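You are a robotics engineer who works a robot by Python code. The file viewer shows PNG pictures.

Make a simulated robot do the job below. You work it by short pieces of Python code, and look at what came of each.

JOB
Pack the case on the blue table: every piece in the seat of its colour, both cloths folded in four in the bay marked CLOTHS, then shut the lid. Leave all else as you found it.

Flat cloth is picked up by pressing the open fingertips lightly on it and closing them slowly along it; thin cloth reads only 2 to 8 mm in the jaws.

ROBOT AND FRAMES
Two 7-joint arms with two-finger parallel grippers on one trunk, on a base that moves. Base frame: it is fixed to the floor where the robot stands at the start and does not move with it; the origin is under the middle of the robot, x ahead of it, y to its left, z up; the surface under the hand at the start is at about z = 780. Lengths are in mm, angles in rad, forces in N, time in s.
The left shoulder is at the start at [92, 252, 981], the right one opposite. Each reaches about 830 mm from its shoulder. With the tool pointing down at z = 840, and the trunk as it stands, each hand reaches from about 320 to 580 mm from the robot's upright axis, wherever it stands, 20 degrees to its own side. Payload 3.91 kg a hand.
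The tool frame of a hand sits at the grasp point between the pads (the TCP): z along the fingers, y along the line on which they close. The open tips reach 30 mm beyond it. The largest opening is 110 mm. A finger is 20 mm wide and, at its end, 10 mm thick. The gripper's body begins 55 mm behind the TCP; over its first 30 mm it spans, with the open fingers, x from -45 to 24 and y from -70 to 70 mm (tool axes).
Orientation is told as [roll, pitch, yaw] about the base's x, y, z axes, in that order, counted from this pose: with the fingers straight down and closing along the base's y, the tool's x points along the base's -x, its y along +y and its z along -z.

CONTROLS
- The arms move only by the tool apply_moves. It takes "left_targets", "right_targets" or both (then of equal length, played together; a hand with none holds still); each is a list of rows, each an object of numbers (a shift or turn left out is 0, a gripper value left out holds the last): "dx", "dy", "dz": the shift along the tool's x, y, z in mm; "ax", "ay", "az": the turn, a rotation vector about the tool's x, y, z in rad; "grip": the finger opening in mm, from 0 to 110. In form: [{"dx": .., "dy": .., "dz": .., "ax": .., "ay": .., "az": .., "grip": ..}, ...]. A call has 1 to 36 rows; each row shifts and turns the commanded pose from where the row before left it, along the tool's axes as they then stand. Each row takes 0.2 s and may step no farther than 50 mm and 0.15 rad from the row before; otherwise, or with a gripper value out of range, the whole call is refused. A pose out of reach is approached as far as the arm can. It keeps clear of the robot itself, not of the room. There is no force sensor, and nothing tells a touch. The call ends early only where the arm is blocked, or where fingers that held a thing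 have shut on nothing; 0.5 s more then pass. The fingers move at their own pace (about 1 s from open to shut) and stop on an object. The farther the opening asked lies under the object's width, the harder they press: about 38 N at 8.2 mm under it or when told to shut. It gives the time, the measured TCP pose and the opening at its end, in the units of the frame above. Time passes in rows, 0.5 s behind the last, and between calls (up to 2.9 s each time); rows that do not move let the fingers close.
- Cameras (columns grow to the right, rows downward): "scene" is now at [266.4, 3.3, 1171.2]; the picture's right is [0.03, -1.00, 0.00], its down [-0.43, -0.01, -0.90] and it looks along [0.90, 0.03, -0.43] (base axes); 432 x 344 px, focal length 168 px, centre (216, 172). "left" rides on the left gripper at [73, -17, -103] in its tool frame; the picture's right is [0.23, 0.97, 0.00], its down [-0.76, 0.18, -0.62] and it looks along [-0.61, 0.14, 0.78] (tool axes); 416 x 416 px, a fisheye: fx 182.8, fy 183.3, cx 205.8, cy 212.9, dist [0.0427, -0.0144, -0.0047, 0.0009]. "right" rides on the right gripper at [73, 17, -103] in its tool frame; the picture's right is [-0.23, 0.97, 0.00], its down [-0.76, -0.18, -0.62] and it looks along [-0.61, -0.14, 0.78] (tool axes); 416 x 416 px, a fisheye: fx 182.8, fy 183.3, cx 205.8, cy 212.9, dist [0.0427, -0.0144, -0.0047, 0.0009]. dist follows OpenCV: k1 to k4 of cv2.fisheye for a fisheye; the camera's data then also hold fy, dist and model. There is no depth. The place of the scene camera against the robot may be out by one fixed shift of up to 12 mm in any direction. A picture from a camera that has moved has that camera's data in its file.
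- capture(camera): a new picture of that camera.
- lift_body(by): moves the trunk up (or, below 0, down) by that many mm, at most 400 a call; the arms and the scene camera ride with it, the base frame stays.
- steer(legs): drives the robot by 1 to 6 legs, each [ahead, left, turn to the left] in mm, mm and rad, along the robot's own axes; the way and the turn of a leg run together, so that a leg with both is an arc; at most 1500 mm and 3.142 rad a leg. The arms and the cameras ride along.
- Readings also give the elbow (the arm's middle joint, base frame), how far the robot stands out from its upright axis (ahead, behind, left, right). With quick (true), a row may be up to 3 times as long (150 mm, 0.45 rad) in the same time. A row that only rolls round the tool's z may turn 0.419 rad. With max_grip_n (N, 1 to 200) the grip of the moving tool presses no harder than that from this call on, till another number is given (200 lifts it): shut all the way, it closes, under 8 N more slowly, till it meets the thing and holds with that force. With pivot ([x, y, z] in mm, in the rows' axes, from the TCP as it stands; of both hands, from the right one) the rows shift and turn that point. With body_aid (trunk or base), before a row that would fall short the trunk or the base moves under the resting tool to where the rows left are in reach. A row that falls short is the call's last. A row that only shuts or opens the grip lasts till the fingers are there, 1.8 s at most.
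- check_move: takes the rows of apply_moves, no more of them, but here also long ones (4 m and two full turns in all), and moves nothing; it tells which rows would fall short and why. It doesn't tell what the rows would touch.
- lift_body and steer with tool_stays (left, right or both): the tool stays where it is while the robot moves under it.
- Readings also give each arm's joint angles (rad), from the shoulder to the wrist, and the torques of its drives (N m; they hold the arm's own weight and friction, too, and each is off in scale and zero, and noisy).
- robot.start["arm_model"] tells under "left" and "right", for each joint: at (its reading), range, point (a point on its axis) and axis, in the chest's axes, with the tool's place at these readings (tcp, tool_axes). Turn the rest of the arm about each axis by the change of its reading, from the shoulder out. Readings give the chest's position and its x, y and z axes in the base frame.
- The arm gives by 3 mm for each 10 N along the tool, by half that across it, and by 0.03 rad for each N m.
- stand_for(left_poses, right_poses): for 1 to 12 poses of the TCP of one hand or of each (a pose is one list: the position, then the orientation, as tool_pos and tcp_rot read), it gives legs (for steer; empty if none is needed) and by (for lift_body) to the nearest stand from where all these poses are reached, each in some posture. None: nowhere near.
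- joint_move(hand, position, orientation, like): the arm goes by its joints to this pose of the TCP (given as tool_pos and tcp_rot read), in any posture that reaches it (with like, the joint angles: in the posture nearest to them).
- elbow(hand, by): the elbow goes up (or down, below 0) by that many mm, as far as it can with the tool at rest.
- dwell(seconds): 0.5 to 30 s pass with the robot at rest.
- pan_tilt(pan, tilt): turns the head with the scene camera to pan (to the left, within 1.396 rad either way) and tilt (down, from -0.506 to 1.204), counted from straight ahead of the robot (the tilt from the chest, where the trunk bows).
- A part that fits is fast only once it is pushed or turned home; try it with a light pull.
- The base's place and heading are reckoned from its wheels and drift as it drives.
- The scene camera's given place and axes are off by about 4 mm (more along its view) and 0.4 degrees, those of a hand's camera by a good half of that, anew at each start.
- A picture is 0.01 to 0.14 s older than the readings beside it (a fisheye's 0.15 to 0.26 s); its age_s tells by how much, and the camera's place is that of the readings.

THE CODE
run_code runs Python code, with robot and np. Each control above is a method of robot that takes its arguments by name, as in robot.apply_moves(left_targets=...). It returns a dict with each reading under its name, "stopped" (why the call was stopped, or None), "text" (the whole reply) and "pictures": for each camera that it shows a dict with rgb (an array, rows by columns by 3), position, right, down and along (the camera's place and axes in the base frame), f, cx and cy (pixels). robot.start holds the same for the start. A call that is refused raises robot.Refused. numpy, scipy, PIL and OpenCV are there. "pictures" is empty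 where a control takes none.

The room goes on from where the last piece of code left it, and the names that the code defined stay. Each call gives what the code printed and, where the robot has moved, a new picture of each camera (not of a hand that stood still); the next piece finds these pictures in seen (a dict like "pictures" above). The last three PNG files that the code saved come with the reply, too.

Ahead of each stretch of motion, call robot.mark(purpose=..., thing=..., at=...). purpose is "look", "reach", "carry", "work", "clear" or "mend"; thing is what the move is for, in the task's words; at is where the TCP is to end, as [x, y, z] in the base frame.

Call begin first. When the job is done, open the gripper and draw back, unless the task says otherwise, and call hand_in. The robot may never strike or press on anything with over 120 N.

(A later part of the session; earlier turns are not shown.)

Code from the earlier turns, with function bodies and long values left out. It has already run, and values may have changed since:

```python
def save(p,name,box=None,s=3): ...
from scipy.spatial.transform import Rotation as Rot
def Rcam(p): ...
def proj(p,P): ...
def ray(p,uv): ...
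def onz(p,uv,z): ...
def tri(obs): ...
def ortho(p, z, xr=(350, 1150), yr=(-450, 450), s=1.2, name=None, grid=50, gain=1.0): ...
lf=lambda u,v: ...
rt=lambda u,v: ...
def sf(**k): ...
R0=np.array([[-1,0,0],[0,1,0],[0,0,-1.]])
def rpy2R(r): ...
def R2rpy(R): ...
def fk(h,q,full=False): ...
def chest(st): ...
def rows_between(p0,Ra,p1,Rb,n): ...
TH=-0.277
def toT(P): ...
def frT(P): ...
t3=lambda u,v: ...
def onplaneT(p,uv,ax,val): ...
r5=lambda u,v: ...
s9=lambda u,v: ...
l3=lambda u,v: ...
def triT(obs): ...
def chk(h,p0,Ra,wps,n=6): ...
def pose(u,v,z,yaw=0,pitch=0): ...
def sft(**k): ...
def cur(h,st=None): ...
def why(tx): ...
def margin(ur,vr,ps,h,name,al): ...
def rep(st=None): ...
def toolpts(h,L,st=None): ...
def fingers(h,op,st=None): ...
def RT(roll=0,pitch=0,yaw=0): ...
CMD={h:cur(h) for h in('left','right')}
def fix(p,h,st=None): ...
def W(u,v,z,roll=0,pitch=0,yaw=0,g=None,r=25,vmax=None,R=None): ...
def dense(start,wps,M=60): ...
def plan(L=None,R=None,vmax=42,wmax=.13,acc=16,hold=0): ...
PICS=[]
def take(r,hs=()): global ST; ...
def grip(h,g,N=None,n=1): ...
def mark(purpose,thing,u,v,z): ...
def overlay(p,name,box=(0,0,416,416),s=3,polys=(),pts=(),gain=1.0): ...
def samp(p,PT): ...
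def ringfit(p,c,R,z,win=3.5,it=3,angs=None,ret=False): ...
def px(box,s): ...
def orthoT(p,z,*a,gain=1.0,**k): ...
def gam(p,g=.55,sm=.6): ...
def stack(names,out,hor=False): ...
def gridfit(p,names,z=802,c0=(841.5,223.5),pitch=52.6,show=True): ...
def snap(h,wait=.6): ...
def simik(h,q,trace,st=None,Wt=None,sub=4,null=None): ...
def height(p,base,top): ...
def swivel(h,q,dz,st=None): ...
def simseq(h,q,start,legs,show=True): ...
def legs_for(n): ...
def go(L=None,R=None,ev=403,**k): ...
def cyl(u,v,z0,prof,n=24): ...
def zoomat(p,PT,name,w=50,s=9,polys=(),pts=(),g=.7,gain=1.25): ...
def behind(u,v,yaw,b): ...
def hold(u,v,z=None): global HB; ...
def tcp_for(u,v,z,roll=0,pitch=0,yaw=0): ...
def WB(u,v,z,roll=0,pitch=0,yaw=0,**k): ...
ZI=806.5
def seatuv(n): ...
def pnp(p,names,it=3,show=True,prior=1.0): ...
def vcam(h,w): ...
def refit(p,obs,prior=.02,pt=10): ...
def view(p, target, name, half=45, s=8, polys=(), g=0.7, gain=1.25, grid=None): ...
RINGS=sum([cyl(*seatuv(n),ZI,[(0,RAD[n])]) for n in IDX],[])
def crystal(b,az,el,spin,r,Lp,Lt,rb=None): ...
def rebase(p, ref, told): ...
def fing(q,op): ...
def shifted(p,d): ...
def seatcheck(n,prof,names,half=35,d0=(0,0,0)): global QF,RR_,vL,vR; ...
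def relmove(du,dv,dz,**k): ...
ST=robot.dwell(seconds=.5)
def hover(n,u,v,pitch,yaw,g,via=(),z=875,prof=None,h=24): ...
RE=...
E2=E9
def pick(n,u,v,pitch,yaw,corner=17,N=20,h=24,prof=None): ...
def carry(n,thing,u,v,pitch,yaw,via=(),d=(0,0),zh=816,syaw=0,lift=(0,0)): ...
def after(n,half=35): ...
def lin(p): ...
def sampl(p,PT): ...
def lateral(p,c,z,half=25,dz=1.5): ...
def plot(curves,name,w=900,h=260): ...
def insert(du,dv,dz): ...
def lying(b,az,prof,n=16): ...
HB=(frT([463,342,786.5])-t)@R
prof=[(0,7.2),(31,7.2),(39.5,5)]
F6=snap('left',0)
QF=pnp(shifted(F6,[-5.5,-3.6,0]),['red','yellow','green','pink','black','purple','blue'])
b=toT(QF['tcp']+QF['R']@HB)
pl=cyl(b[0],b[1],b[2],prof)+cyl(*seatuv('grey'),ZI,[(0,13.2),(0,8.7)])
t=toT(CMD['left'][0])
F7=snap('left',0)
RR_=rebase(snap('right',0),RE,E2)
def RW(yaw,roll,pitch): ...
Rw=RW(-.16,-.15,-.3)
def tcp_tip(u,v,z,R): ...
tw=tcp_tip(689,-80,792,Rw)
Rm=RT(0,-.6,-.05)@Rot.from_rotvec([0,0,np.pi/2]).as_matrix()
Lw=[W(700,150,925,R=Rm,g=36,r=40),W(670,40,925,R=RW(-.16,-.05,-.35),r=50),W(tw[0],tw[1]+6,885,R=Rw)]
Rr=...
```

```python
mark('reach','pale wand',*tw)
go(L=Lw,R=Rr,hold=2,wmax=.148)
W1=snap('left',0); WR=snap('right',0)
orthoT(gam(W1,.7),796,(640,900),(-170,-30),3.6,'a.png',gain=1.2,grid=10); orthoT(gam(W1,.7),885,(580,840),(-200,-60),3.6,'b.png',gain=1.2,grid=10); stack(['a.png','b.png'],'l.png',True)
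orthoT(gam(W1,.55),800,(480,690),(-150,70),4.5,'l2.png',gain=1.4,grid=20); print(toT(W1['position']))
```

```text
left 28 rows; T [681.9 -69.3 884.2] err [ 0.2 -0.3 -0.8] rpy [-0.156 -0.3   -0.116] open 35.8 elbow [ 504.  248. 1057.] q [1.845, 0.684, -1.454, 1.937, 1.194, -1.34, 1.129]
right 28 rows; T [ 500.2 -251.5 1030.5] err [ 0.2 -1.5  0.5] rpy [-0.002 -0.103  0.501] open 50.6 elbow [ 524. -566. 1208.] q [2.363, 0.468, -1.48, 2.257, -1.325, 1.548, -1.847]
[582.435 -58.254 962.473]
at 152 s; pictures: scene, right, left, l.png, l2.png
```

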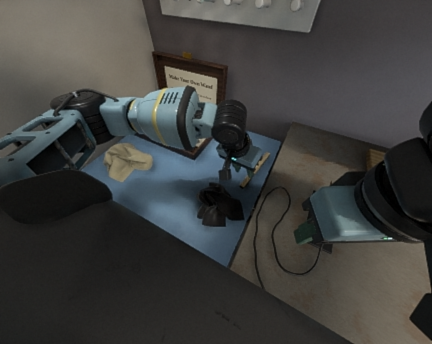

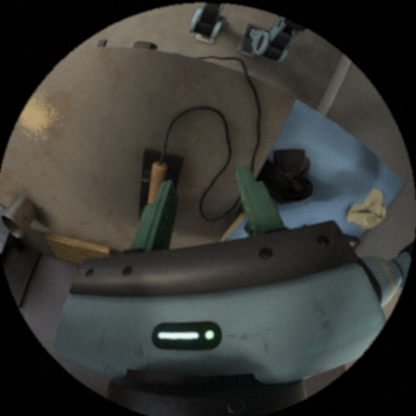

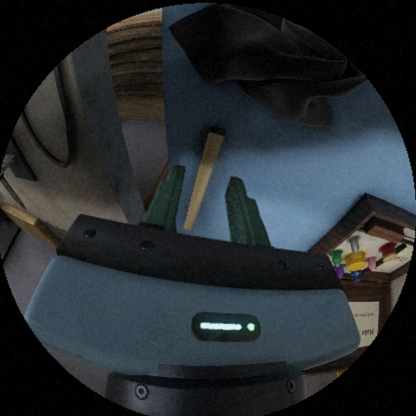

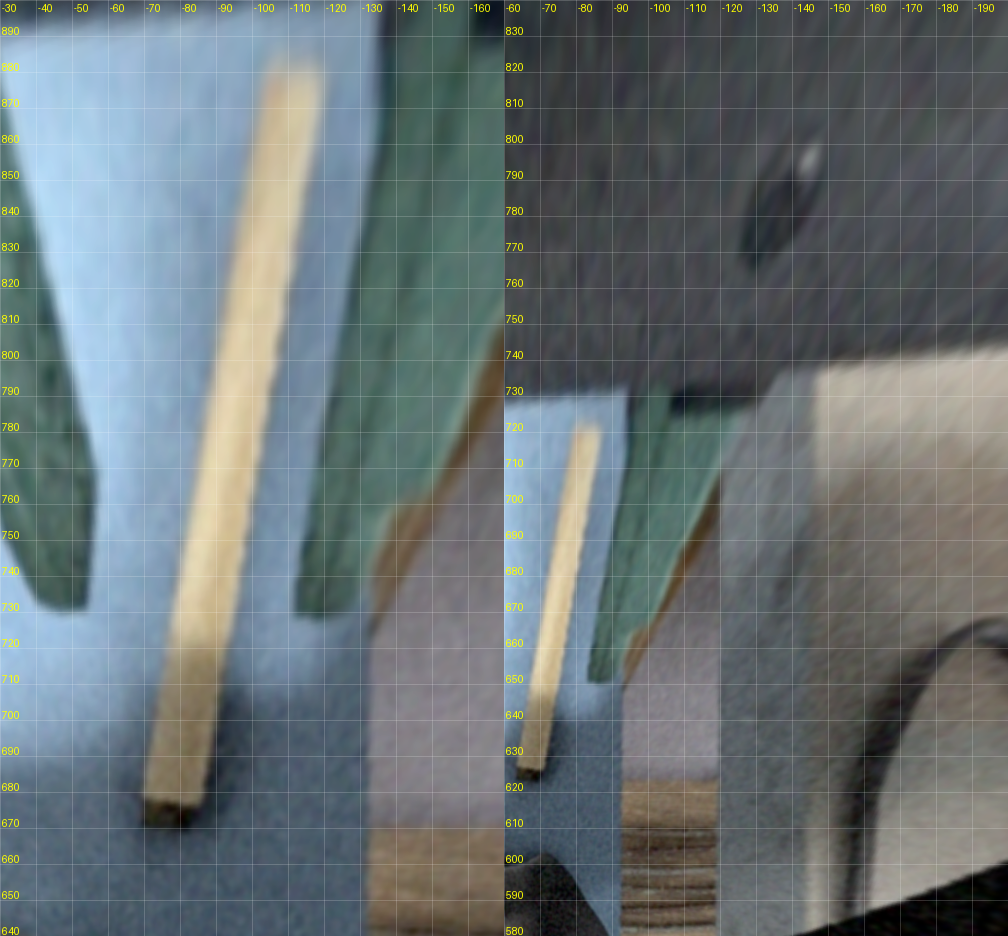

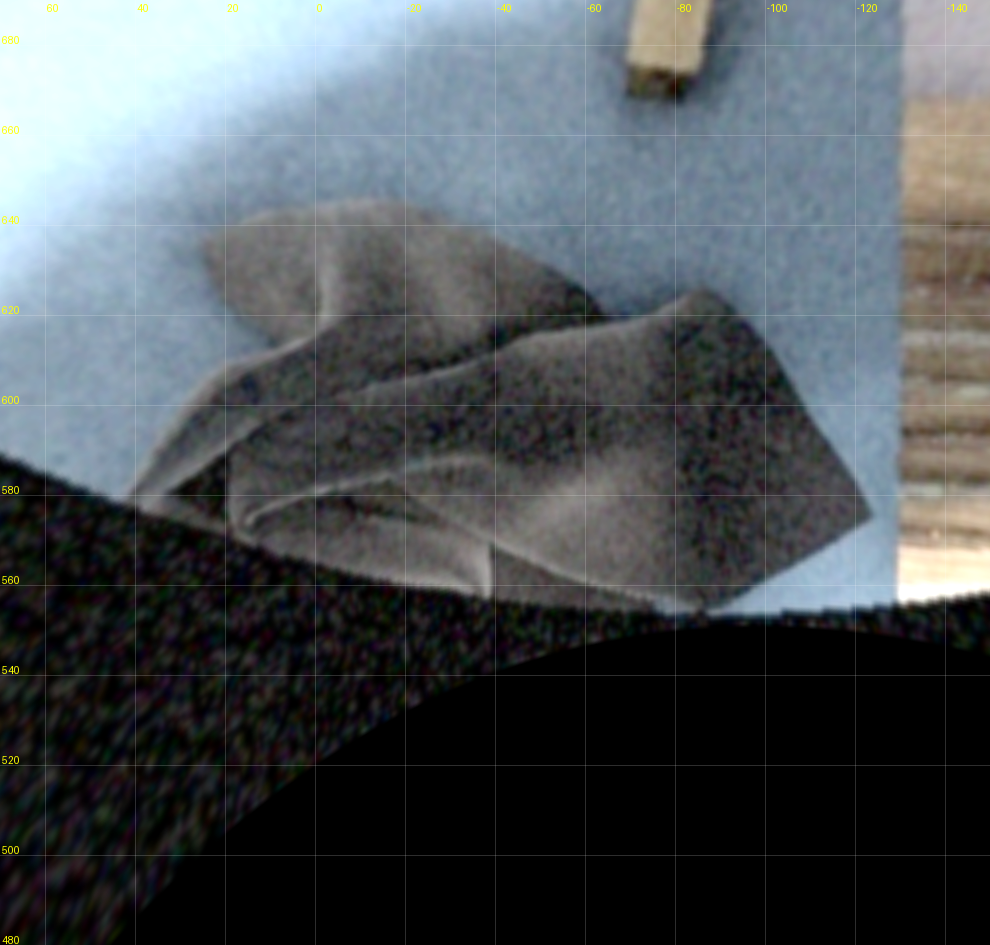

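```python
tw=tcp_tip(690,-79.3,791.5,Rw)
def body(t,R): return toT(frT(t)+np.array([[x,y,z] for x in(-45,24) for y in(-70,70) for z in(-55,-85)])@R.T)
B_=body(tw,Rw); print(B_[B_[:,1]<-100].round())
tips=toT(frT(tw)+np.array([[x,y,30] for x in(-10,10) for y in(-25,-15,15,25)])@Rw.T); print(tips[:,2].round(1))
go(L=[W(tw[0],tw[1]+1,840,R=Rw,g=30,r=5),W(*tw,R=Rw)],acc=8,hold=1)
W2=snap('left',0)
grip('left',0,N=38)
W3=snap('left',0)
view(W2,[695,-80,795],'a.png',half=40,s=8); view(W3,[695,-80,795],'b.png',half=40,s=8); stack(['a.png','b.png'],'l.png',True)
```

```text
[[ 700. -137.  893.]
 [ 692. -131.  921.]
 [ 634. -130.  872.]
 [ 626. -124.  901.]]
[795.3 793.8 789.3 787.9 789.5 788.  783.5 782. ]
left 6 rows; T [683.  -74.8 817.7] err [ 0.2 -0.6  0.7] rpy [-0.154 -0.302 -0.116] open 29.8 elbow [ 502.  239. 1026.] q [1.742, 0.653, -1.524, 1.869, 1.068, -1.234, 1.134]
open [14.7] None
at 154 s; pictures: scene, left, l.png
```

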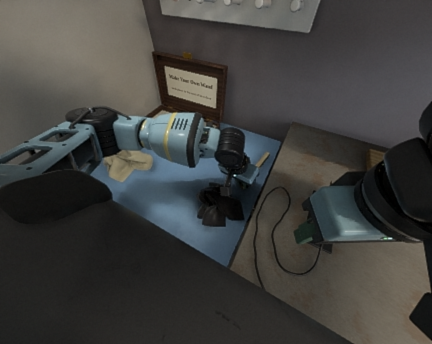

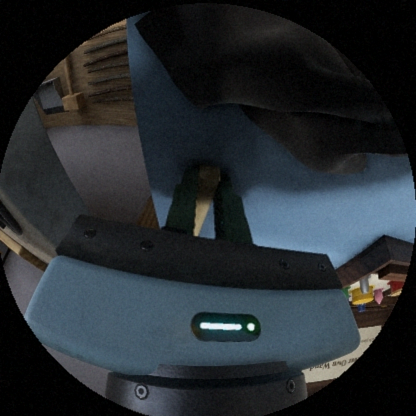

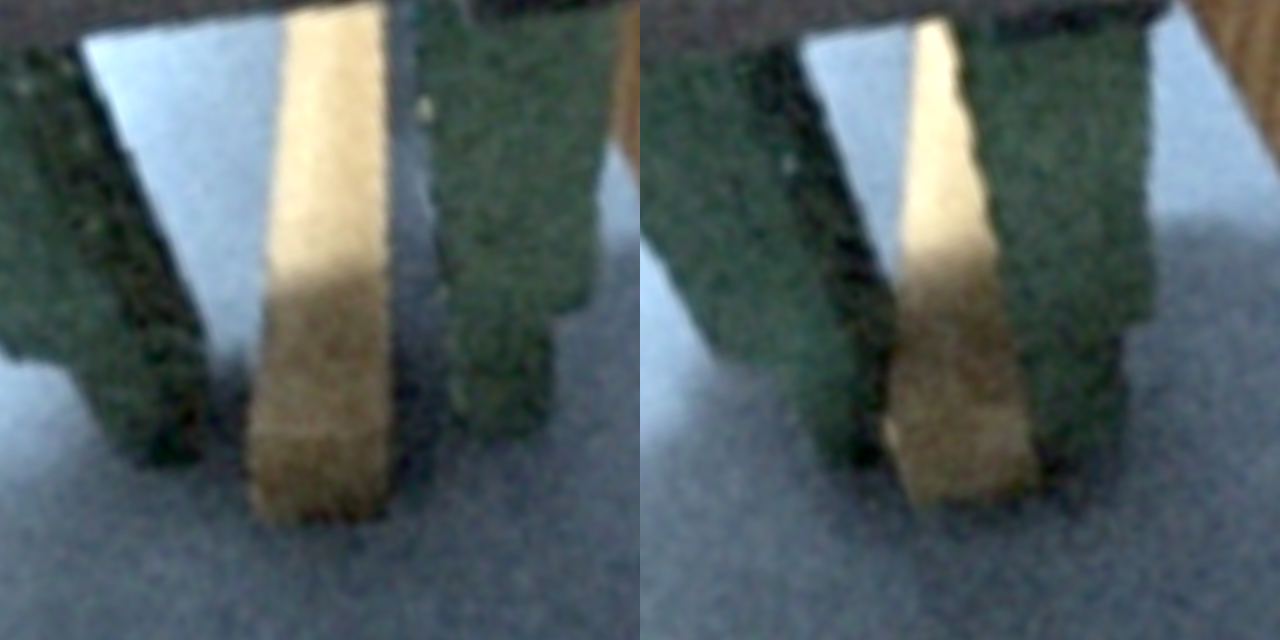

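```python
t,R=cur('left'); HB=(frT([677,-77.5,791])-t)@R; HB[1]=0; print(HB)
Rp=RW(np.pi/2,0,-.3)
def tcp_b(u,v,z,R): return toT(frT([u,v,z])-R@HB)
tp=tcp_b(737,262,838,Rp); print(tp)
mark('carry','pale wand',tp[0],tp[1],tp[2]-25)
go(L=[W(tw[0],tw[1]+10,885,R=Rw,r=25,vmax=25),W(690,90,915,R=RW(.6,0,-.3),r=80),W(tp[0],tp[1],900,R=Rp,r=15),W(*tp,R=Rp)],hold=2,wmax=.12)
W4=snap('left',0)
orthoT(gam(W4,.7),808,(690,790),(150,500),3.6,'a.png',gain=1.2,grid=10); orthoT(gam(W4,.7),845,(690,790),(150,500),3.6,'b.png',gain=1.2,grid=10); stack(['a.png','b.png'],'l.png')
```

```text
[13.011  0.    23.063]
[737.    267.615 863.878]
left 22 rows; T [736.3 267.8 864.1] err [-0.7  0.2  0.2] rpy [-0.007 -0.302  1.57 ] open 14.7 elbow [ 446.  316. 1071.] q [1.84, 0.956, -1.435, 1.398, 1.176, -1.623, 2.019]
at 159 s; pictures: scene, left, l.png
```

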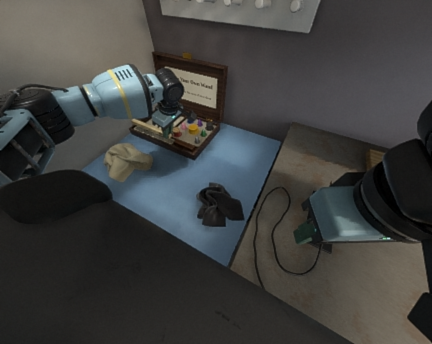

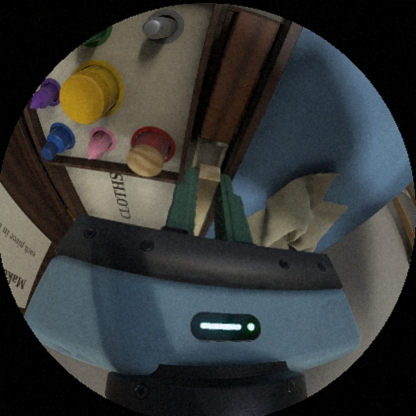

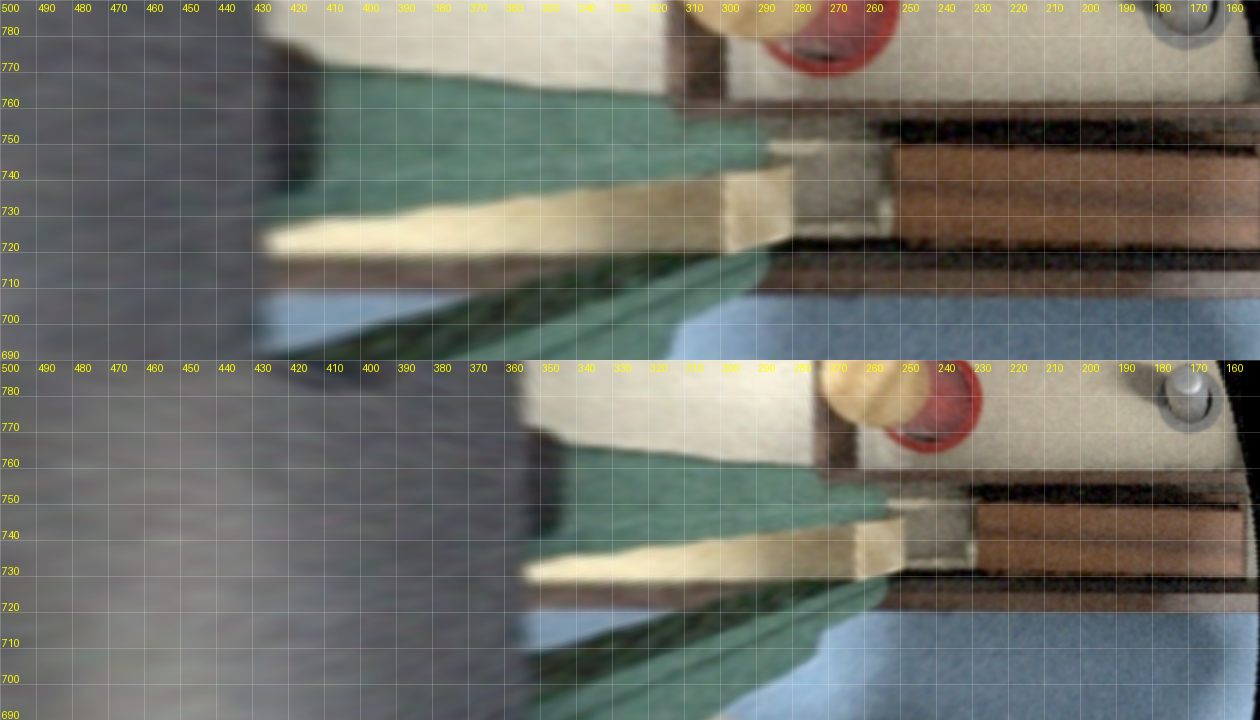

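```python
Rp=RW(np.pi/2-.004,0,-.3)
go(L=[W(*tcp_b(737.6,260.2,820,Rp),R=Rp)],acc=6,hold=2)
W5=snap('left',0); Sc=snap('scene',0)
orthoT(gam(W5,.7),808,(700,770),(230,420),6.5,'a.png',gain=1.2,grid=10); orthoT(gam(W5,.7),828,(700,770),(230,420),6.5,'b.png',gain=1.2,grid=10); stack(['a.png','b.png'],'l.png')
t,R=cur('left'); e0=toT(t+R@HB)
box=[frT(np.array([[e0[0]+du,e0[1]+s,e0[2]+dz] for s in(0,200)])) for du in(-8,8) for dz in(-8,8)]+[frT(np.array([[724,256,808],[751,256,808],[751,469,808],[724,469,808],[724,256,808.]]))]
view(Sc,[737,360,820],'a.png',half=120,s=2.6,polys=box); view(Sc,[737,360,820],'b.png',half=120,s=2.6); stack(['a.png','b.png'],'s.png',True)
```

```text
left 5 rows; T [736.8 265.5 846.2] err [-0.8 -0.3  0.3] rpy [-0.007 -0.302  1.57 ] open 14.7 elbow [ 447.  314. 1064.] q [1.808, 0.944, -1.438, 1.384, 1.161, -1.592, 2.026]
at 160 s; pictures: scene, left, l.png, s.png
```

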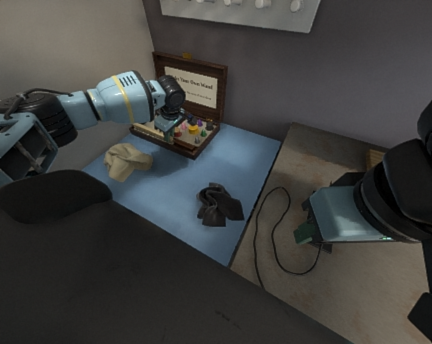

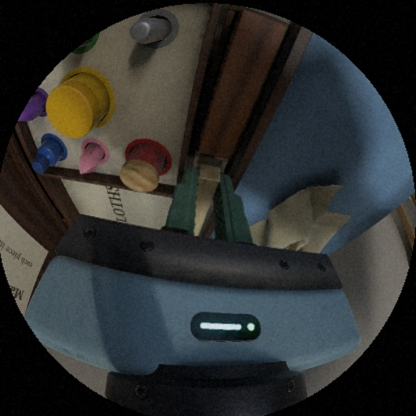

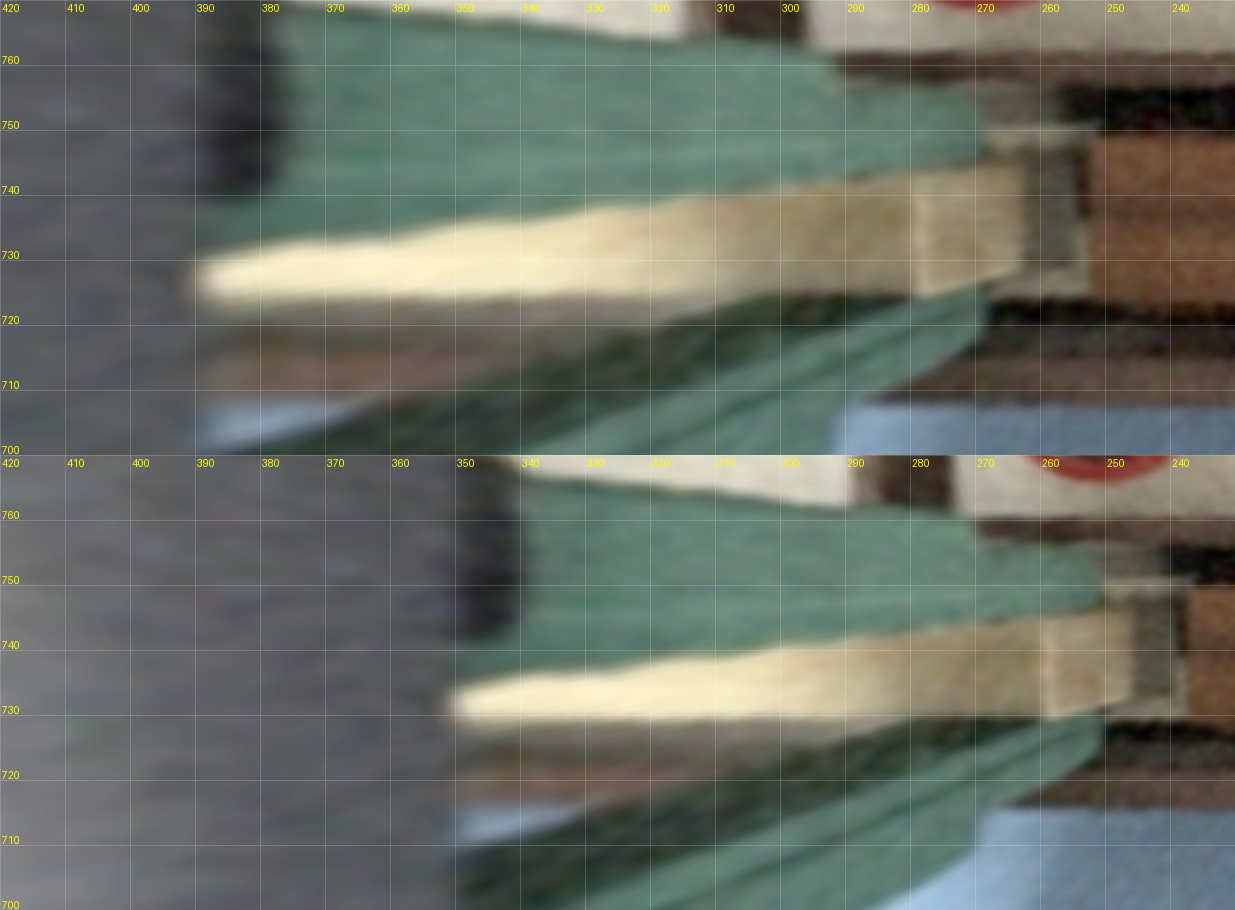

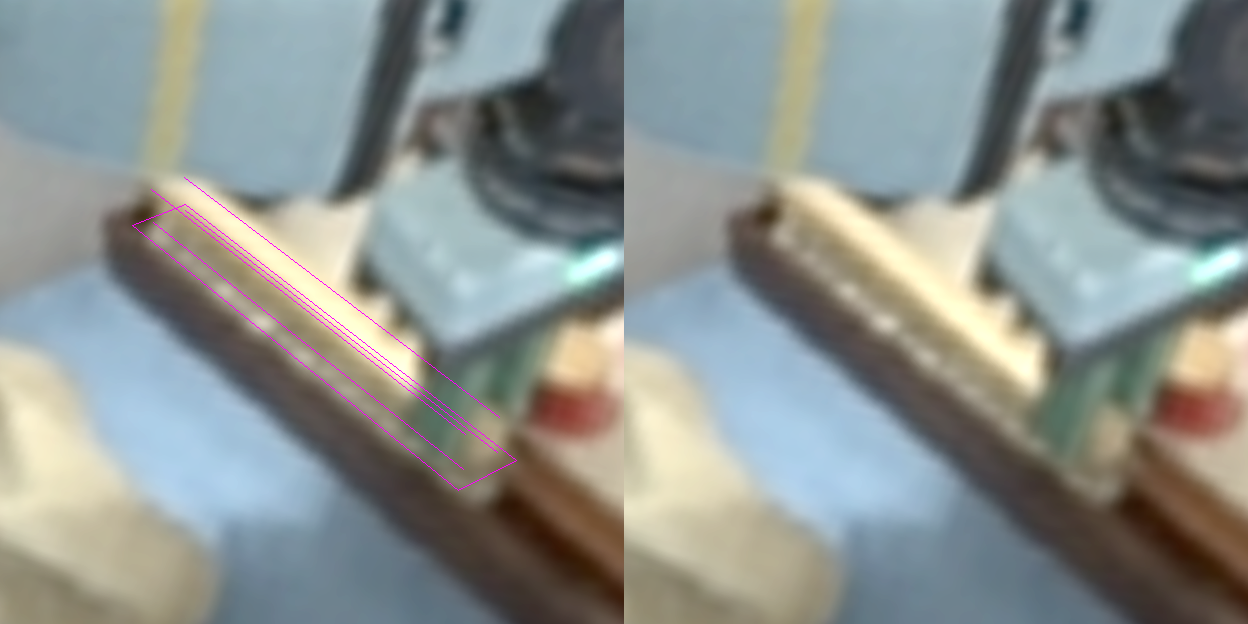

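```python
rep()
```

```text
left T [736.8 265.5 846.2] rpy [-0.007 -0.302  1.57 ] open 14.7 elbow [ 447.  314. 1064.] q [1.808, 0.944, -1.438, 1.384, 1.161, -1.592, 2.026]
right T [ 500.4 -251.6 1030. ] rpy [-0.002 -0.103  0.501] open 50.6 elbow [ 524. -566. 1208.] q [2.36, 0.468, -1.484, 2.258, -1.33, 1.546, -1.847]
base [ 158.9 -187.3] -0.009 chest [ 212. -188. 1126.] t 160.0 stopped None
at 160 s; pictures: none, as the robot has not moved
```

```python
p=snap('left',0)
print(cur('left'), toT(CMD['left'][0]))
save(p,'a.png',(0,0,416,416),2) if True else None
m=view(p,[737,300,812],'b.png',half=80,s=5)
s=snap('scene',0)
save(s,'c.png',(0,0,432,344),2)
```

```text
(array([781.3,  53.9, 846.2]), array([[-0.262, -0.961,  0.088],
       [-0.918,  0.276,  0.284],
       [-0.297, -0.007, -0.955]])) [737.622 265.814 845.878]
at 160 s; pictures: a.png, b.png, c.png
```

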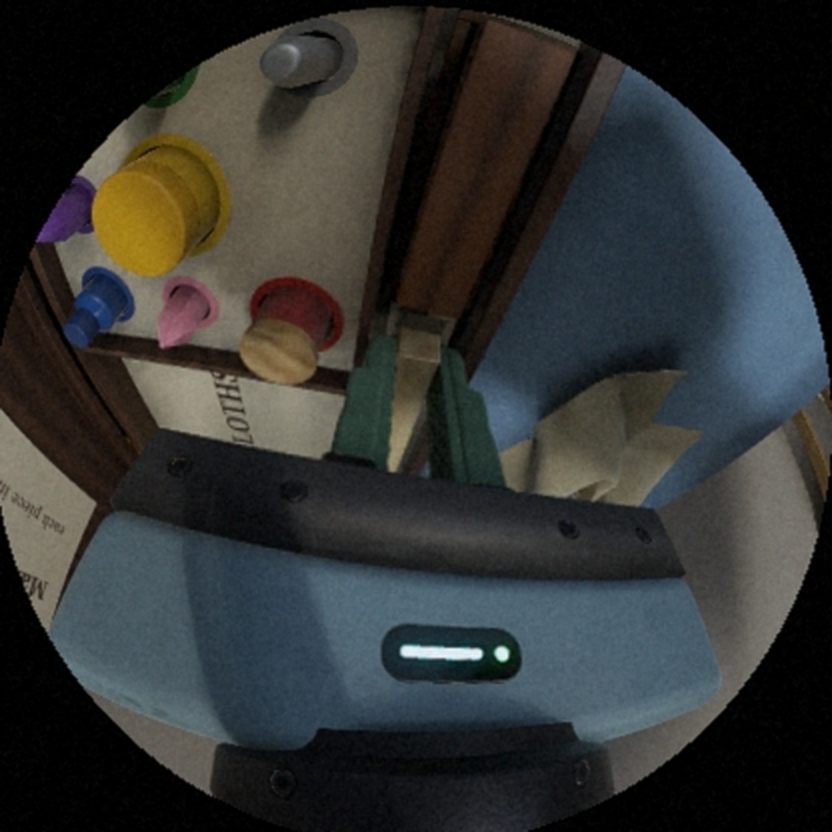

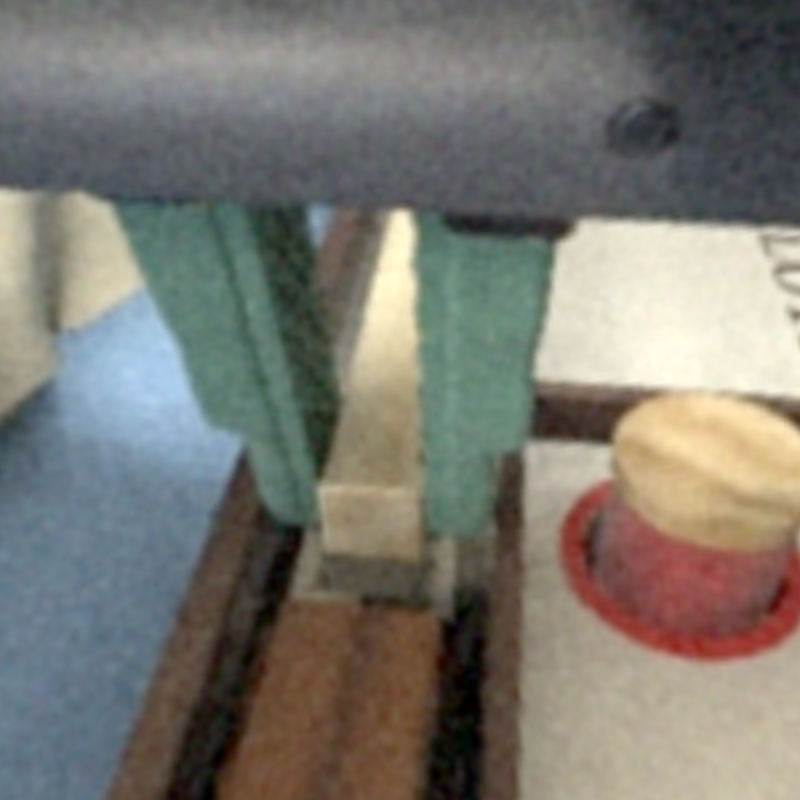

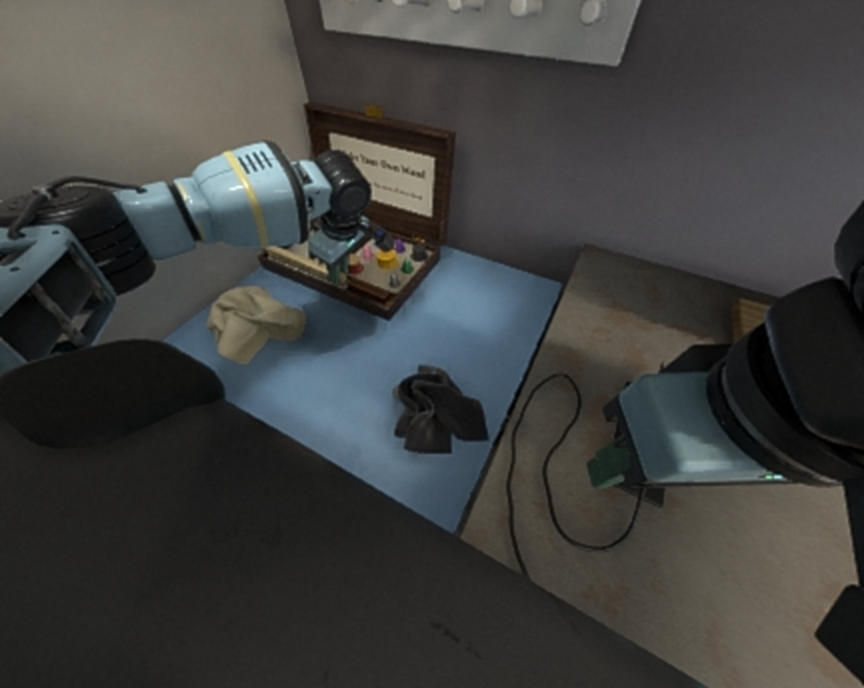

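```python
mark('carry','pale wand',737.6,267,840)
go(L=[relmove(0,1.1,-1),relmove(0,1.1,-6)],acc=3,vmax=7,hold=2)
print(toT(cur('left')[0])-toT(CMD['left'][0]))
p=snap('left',0)
m=view(p,[737,280,812],'b.png',half=50,s=8)
```

```text
left 4 rows; T [736.9 266.4 840.2] err [-0.7 -0.5  0.3] rpy [-0.005 -0.302  1.57 ] open 14.7 elbow [ 447.  313. 1061.] q [1.798, 0.941, -1.438, 1.375, 1.157, -1.581, 2.025]
[-0.68  -0.527  0.322]
at 161 s; pictures: scene, left, b.png
```

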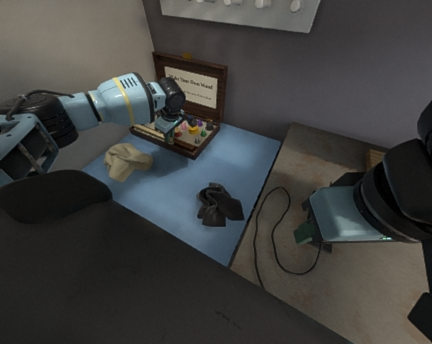

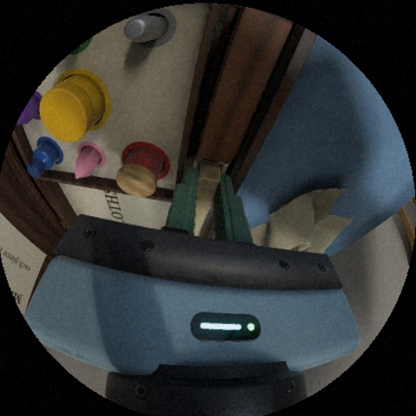

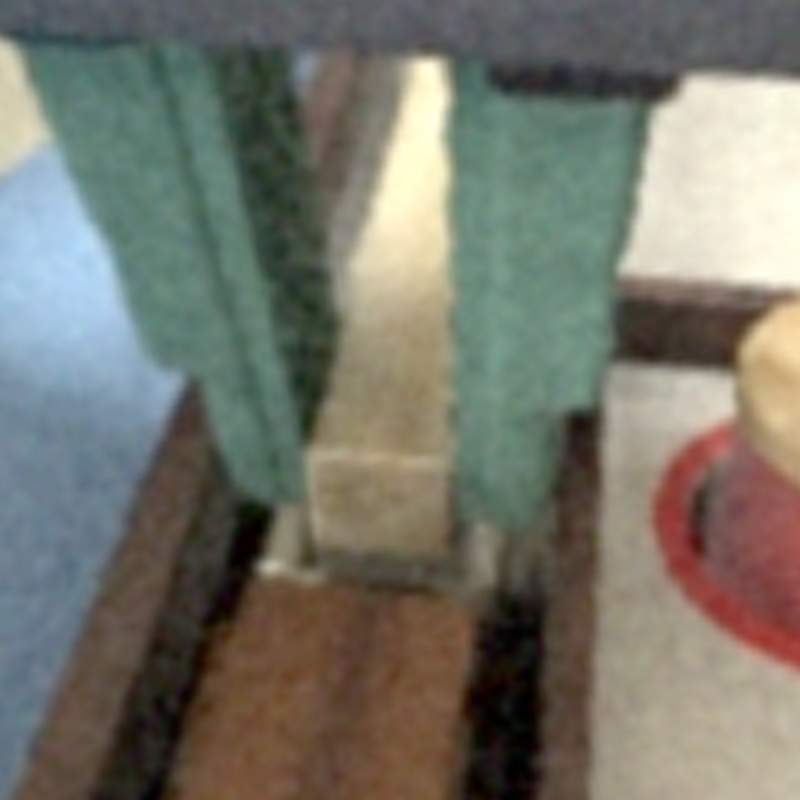

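```python
go(L=[relmove(0,0,-2.5)],acc=3,vmax=7,hold=1)
print(toT(cur('left')[0])-toT(CMD['left'][0]))
p=snap('left',0)
m=view(p,[737,280,812],'b.png',half=50,s=8)
```

```text
left 2 rows; T [736.7 266.5 839.2] err [-0.9 -0.4  1.8] rpy [-0.007 -0.302  1.57 ] open 14.7 elbow [ 447.  313. 1061.] q [1.794, 0.941, -1.438, 1.374, 1.155, -1.578, 2.025]
[-0.927 -0.389  1.822]
at 161 s; pictures: scene, b.png
```

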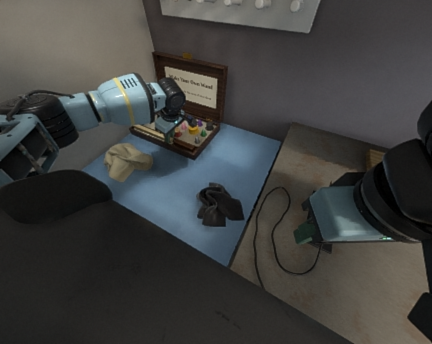

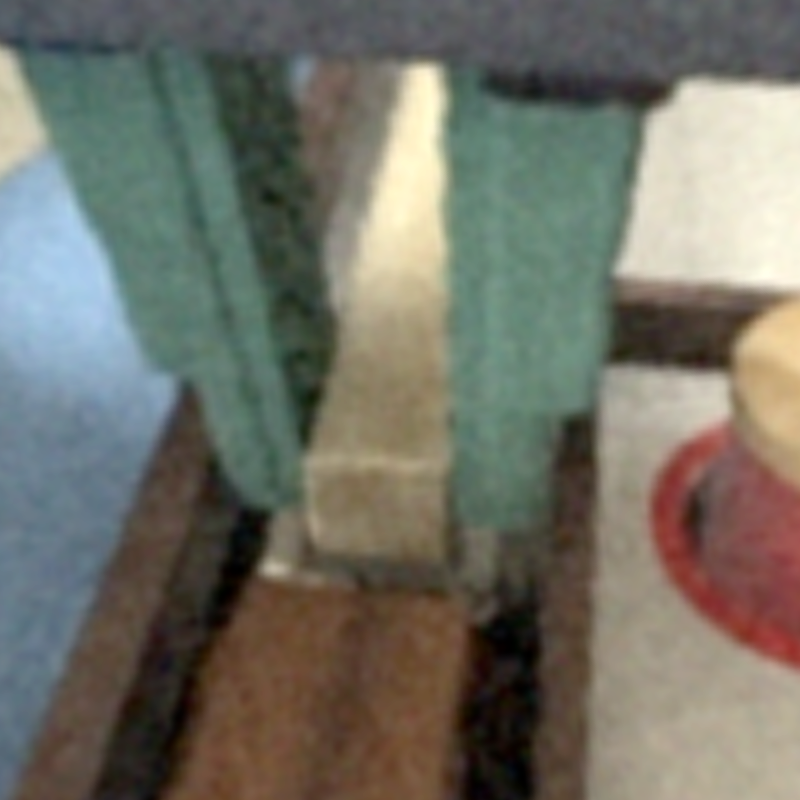

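```python
for n,q in [('W1',W1),('W2',W2),('W3',W3),('WR',WR)]:
    print(n,toT(q['position']).round())
view(W1,[570,-40,795],'a.png',half=110,s=4,g=.5,gain=1.5)
view(W2,[570,-40,795],'b.png',half=110,s=4,g=.5,gain=1.5)
view(W3,[570,-40,795],'c.png',half=110,s=4,g=.5,gain=1.5)
print(ST['text'])
```

```text
W1 [582. -58. 962.]
W2 [583. -64. 896.]
W3 [584. -64. 895.]
WR [ 419. -276. 1125.]
time: 161.4
left_tool_pos: [781.5, 54.9, 839.2]
left_tcp_rot: [-0.007, -0.302, 1.293]
left_opening: 14.7
left_joint angles: [1.794, 0.941, -1.438, 1.374, 1.155, -1.578, 2.025]
left_joint torques: [13.1, 3.19, 6.46, 2.53, -0.36, -0.04, 0.17]
left_elbow: [516.0, 179.0, 1061.0]
right_tool_pos: [412.2, -378.8, 1030.1]
right_tcp_rot: [-0.002, -0.103, 0.224]
right_opening: 50.6
right_joint angles: [2.36, 0.468, -1.484, 2.258, -1.33, 1.546, -1.847]
right_joint torques: [19.89, -0.34, 5.14, -0.87, -0.12, 0.16, -0.07]
right_elbow: [349.1, -688.1, 1207.8]
left joints allow a turn about the tool's z of: [5.061, -1.047]
trunk travel left (down, up): [-381.0, 134.0]
robot x, y, heading: [101.6, -223.6, -0.286]
stands out: [620.0, 300.0, 570.0, 430.0]
chest position: [152.5, -239.4, 1126.2]
chest axes: [[0.8433, -0.2477, -0.4769], [0.2819, 0.9594, 0.0001], [0.4576, -0.1346, 0.8789]]
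head pan, tilt: [0.497, 0.902]
at 161 s; pictures: a.png, b.png, c.png
```

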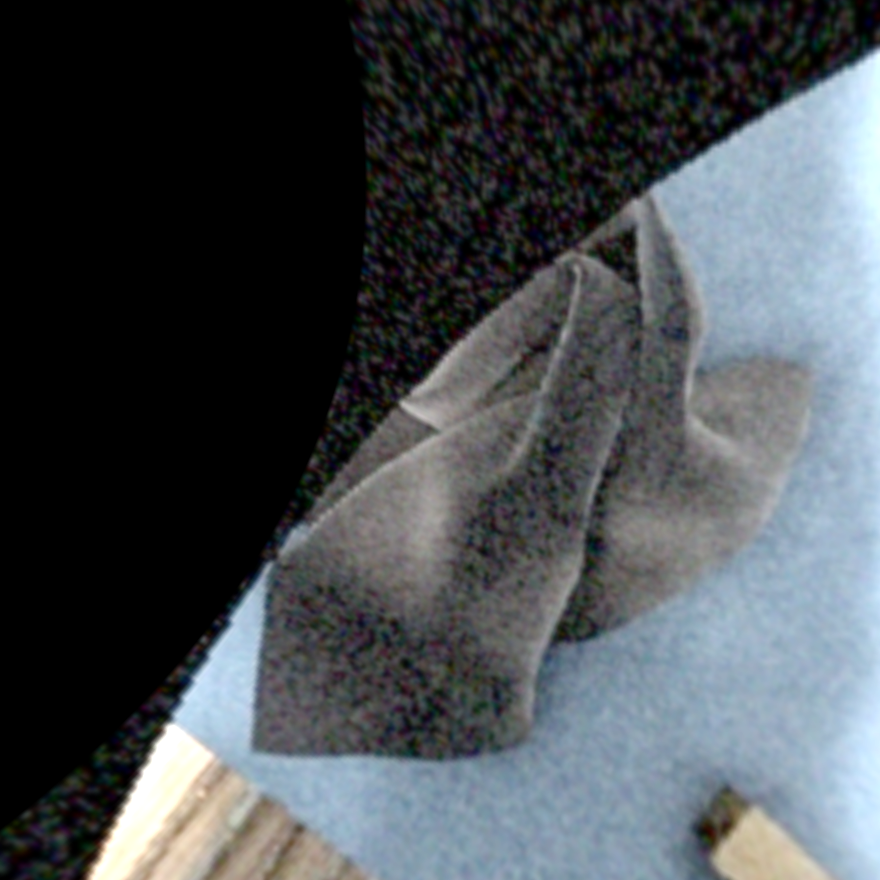

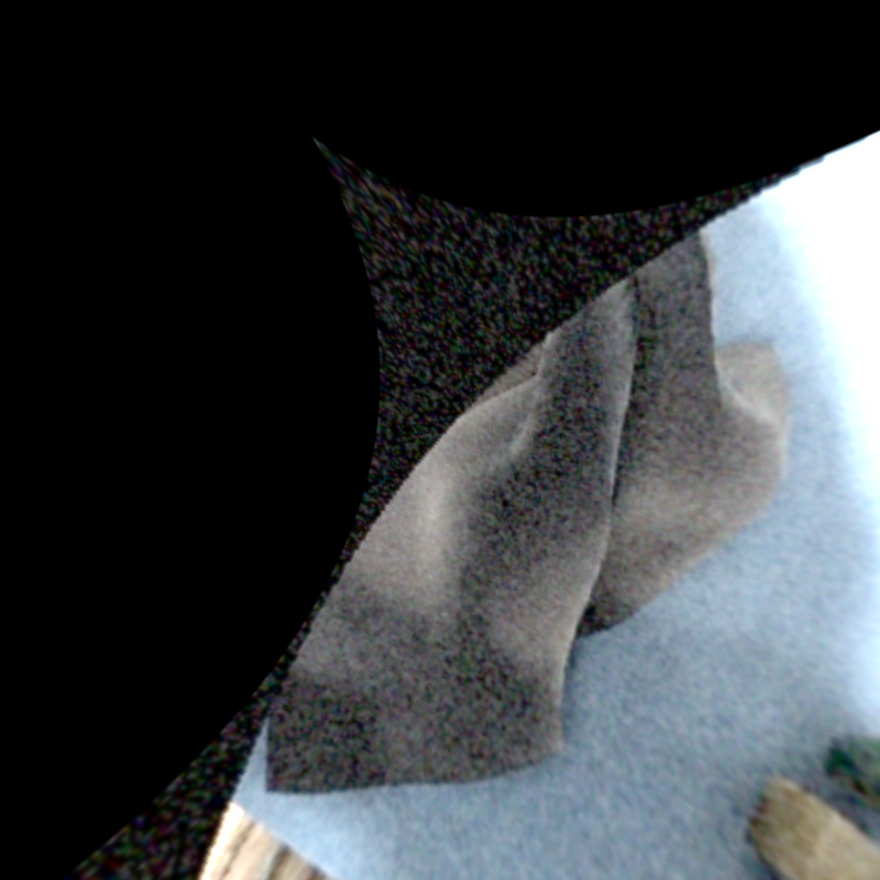

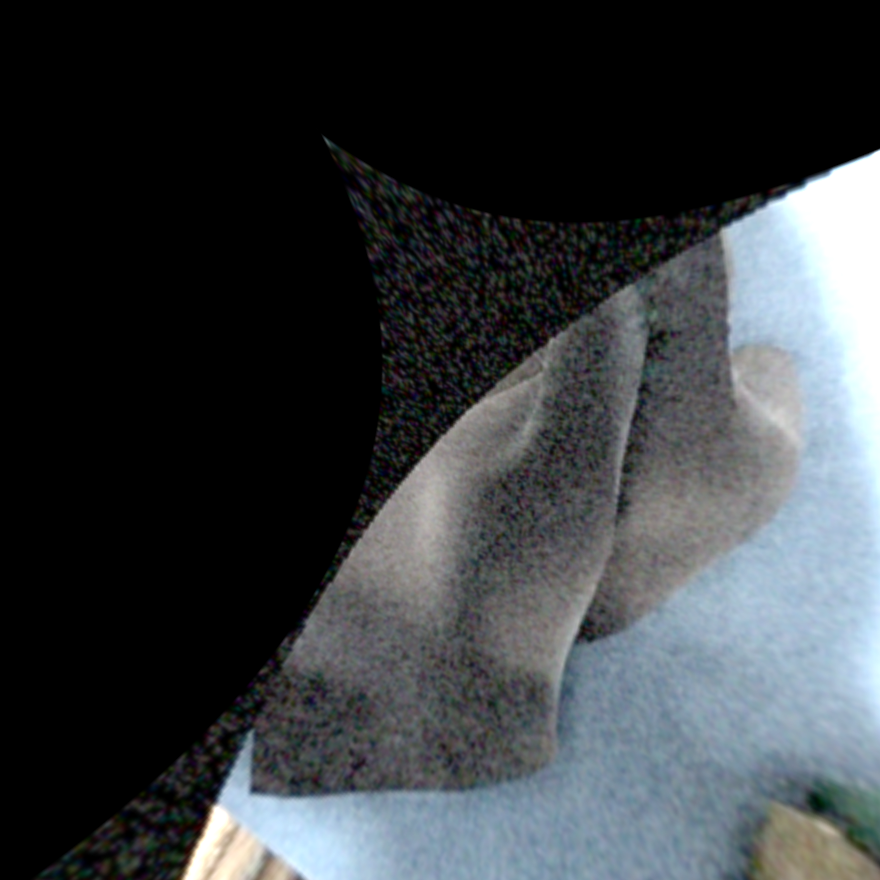

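```python
pr=snap('right',0)
ss=[snap('scene',0) for i in range(6)]
s=dict(ss[0]); s['rgb']=np.mean([x['rgb'] for x in ss],0).astype('uint8')
prs=[snap('right',0) for i in range(6)]
pr=dict(prs[0]); pr['rgb']=np.mean([x['rgb'] for x in prs],0).astype('uint8')
print(np.abs(ss[0]['rgb'].astype(int)-ss[1]['rgb']).mean(), np.abs(prs[0]['rgb'].astype(int)-prs[1]['rgb']).mean())
view(pr,[570,-40,795],'a.png',half=110,s=4,g=.5,gain=1.5)
view(s,[570,-40,795],'b.png',half=110,s=4,g=.5,gain=1.5)
view(s,[580,360,795],'c.png',half=130,s=3.5,g=.7,gain=1.3)
print(len(PICS))
```

```text
0.9314819300890037 8.88516048754931
105
at 161 s; pictures: a.png, b.png, c.png
```

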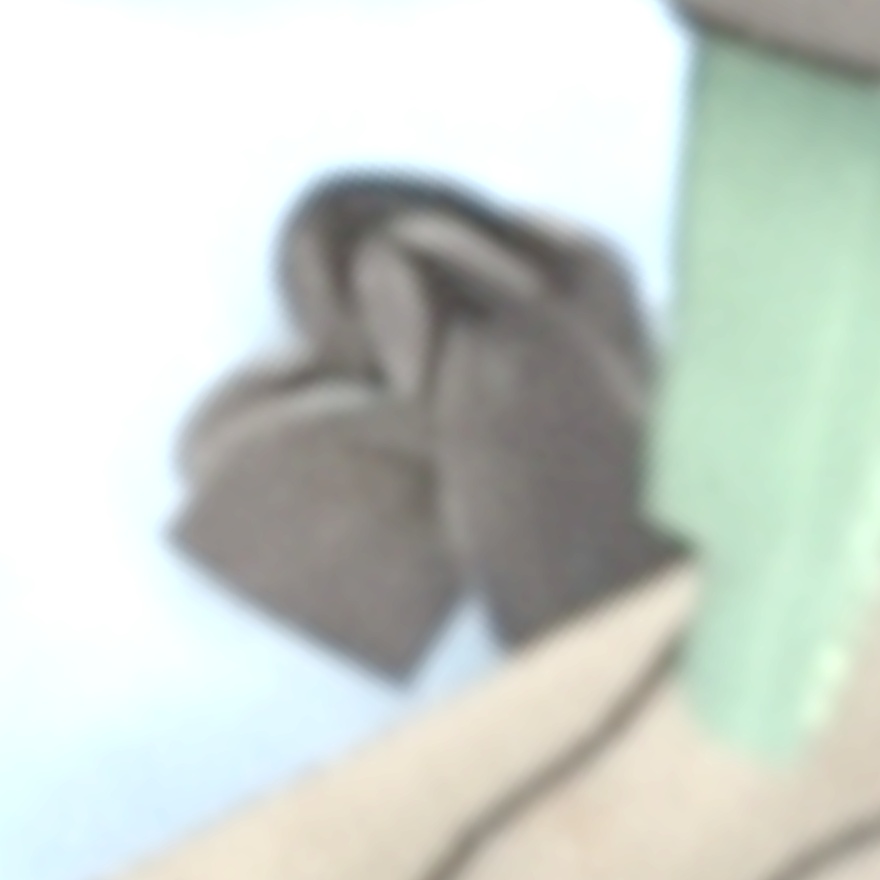

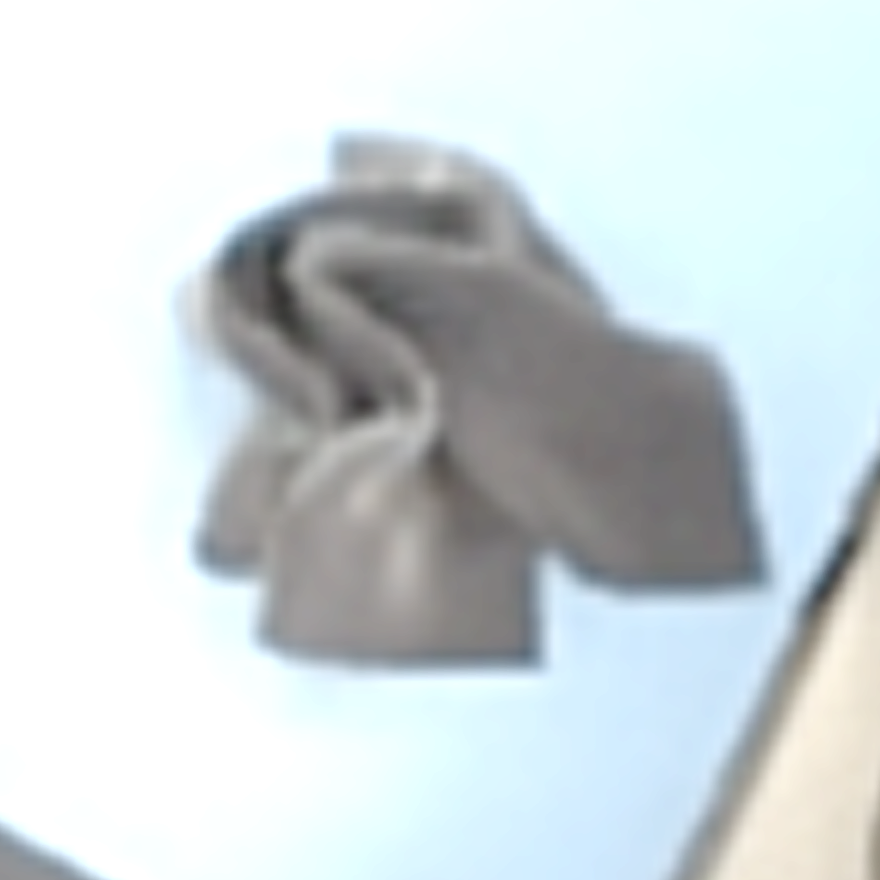

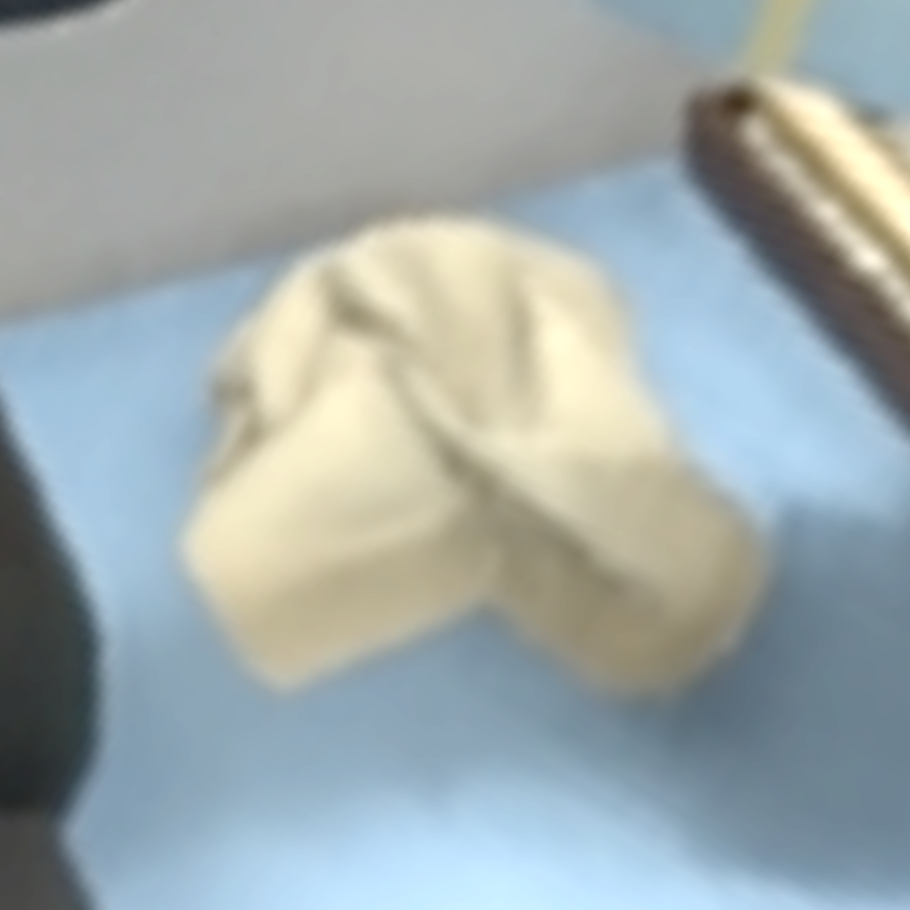

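```python
mark('clear','pale wand',725,250,915)
grip('left',20.5)
go(L=[relmove(0,0,28,r=10),W(728,262,915,R=RW(np.pi/2-.1,0,-.2))],acc=12,hold=2)
p=snap('left',0); V1=p
save(p,'a.png',(0,0,416,416),2)
m=view(p,[737,300,812],'b.png',half=80,s=5)
s=snap('scene',0)
m=view(s,[760,320,812],'c.png',half=200,s=2)
```

```text
open [18.2] None
left 7 rows; T [726.9 261.4 915.1] err [-1.1 -0.6  0.1] rpy [-0.002 -0.202  1.473] open 20.8 elbow [ 434.  329. 1086.] q [1.88, 1.014, -1.337, 1.466, 1.272, -1.698, 1.901]
at 164 s; pictures: scene, left, a.png, b.png, c.png
```

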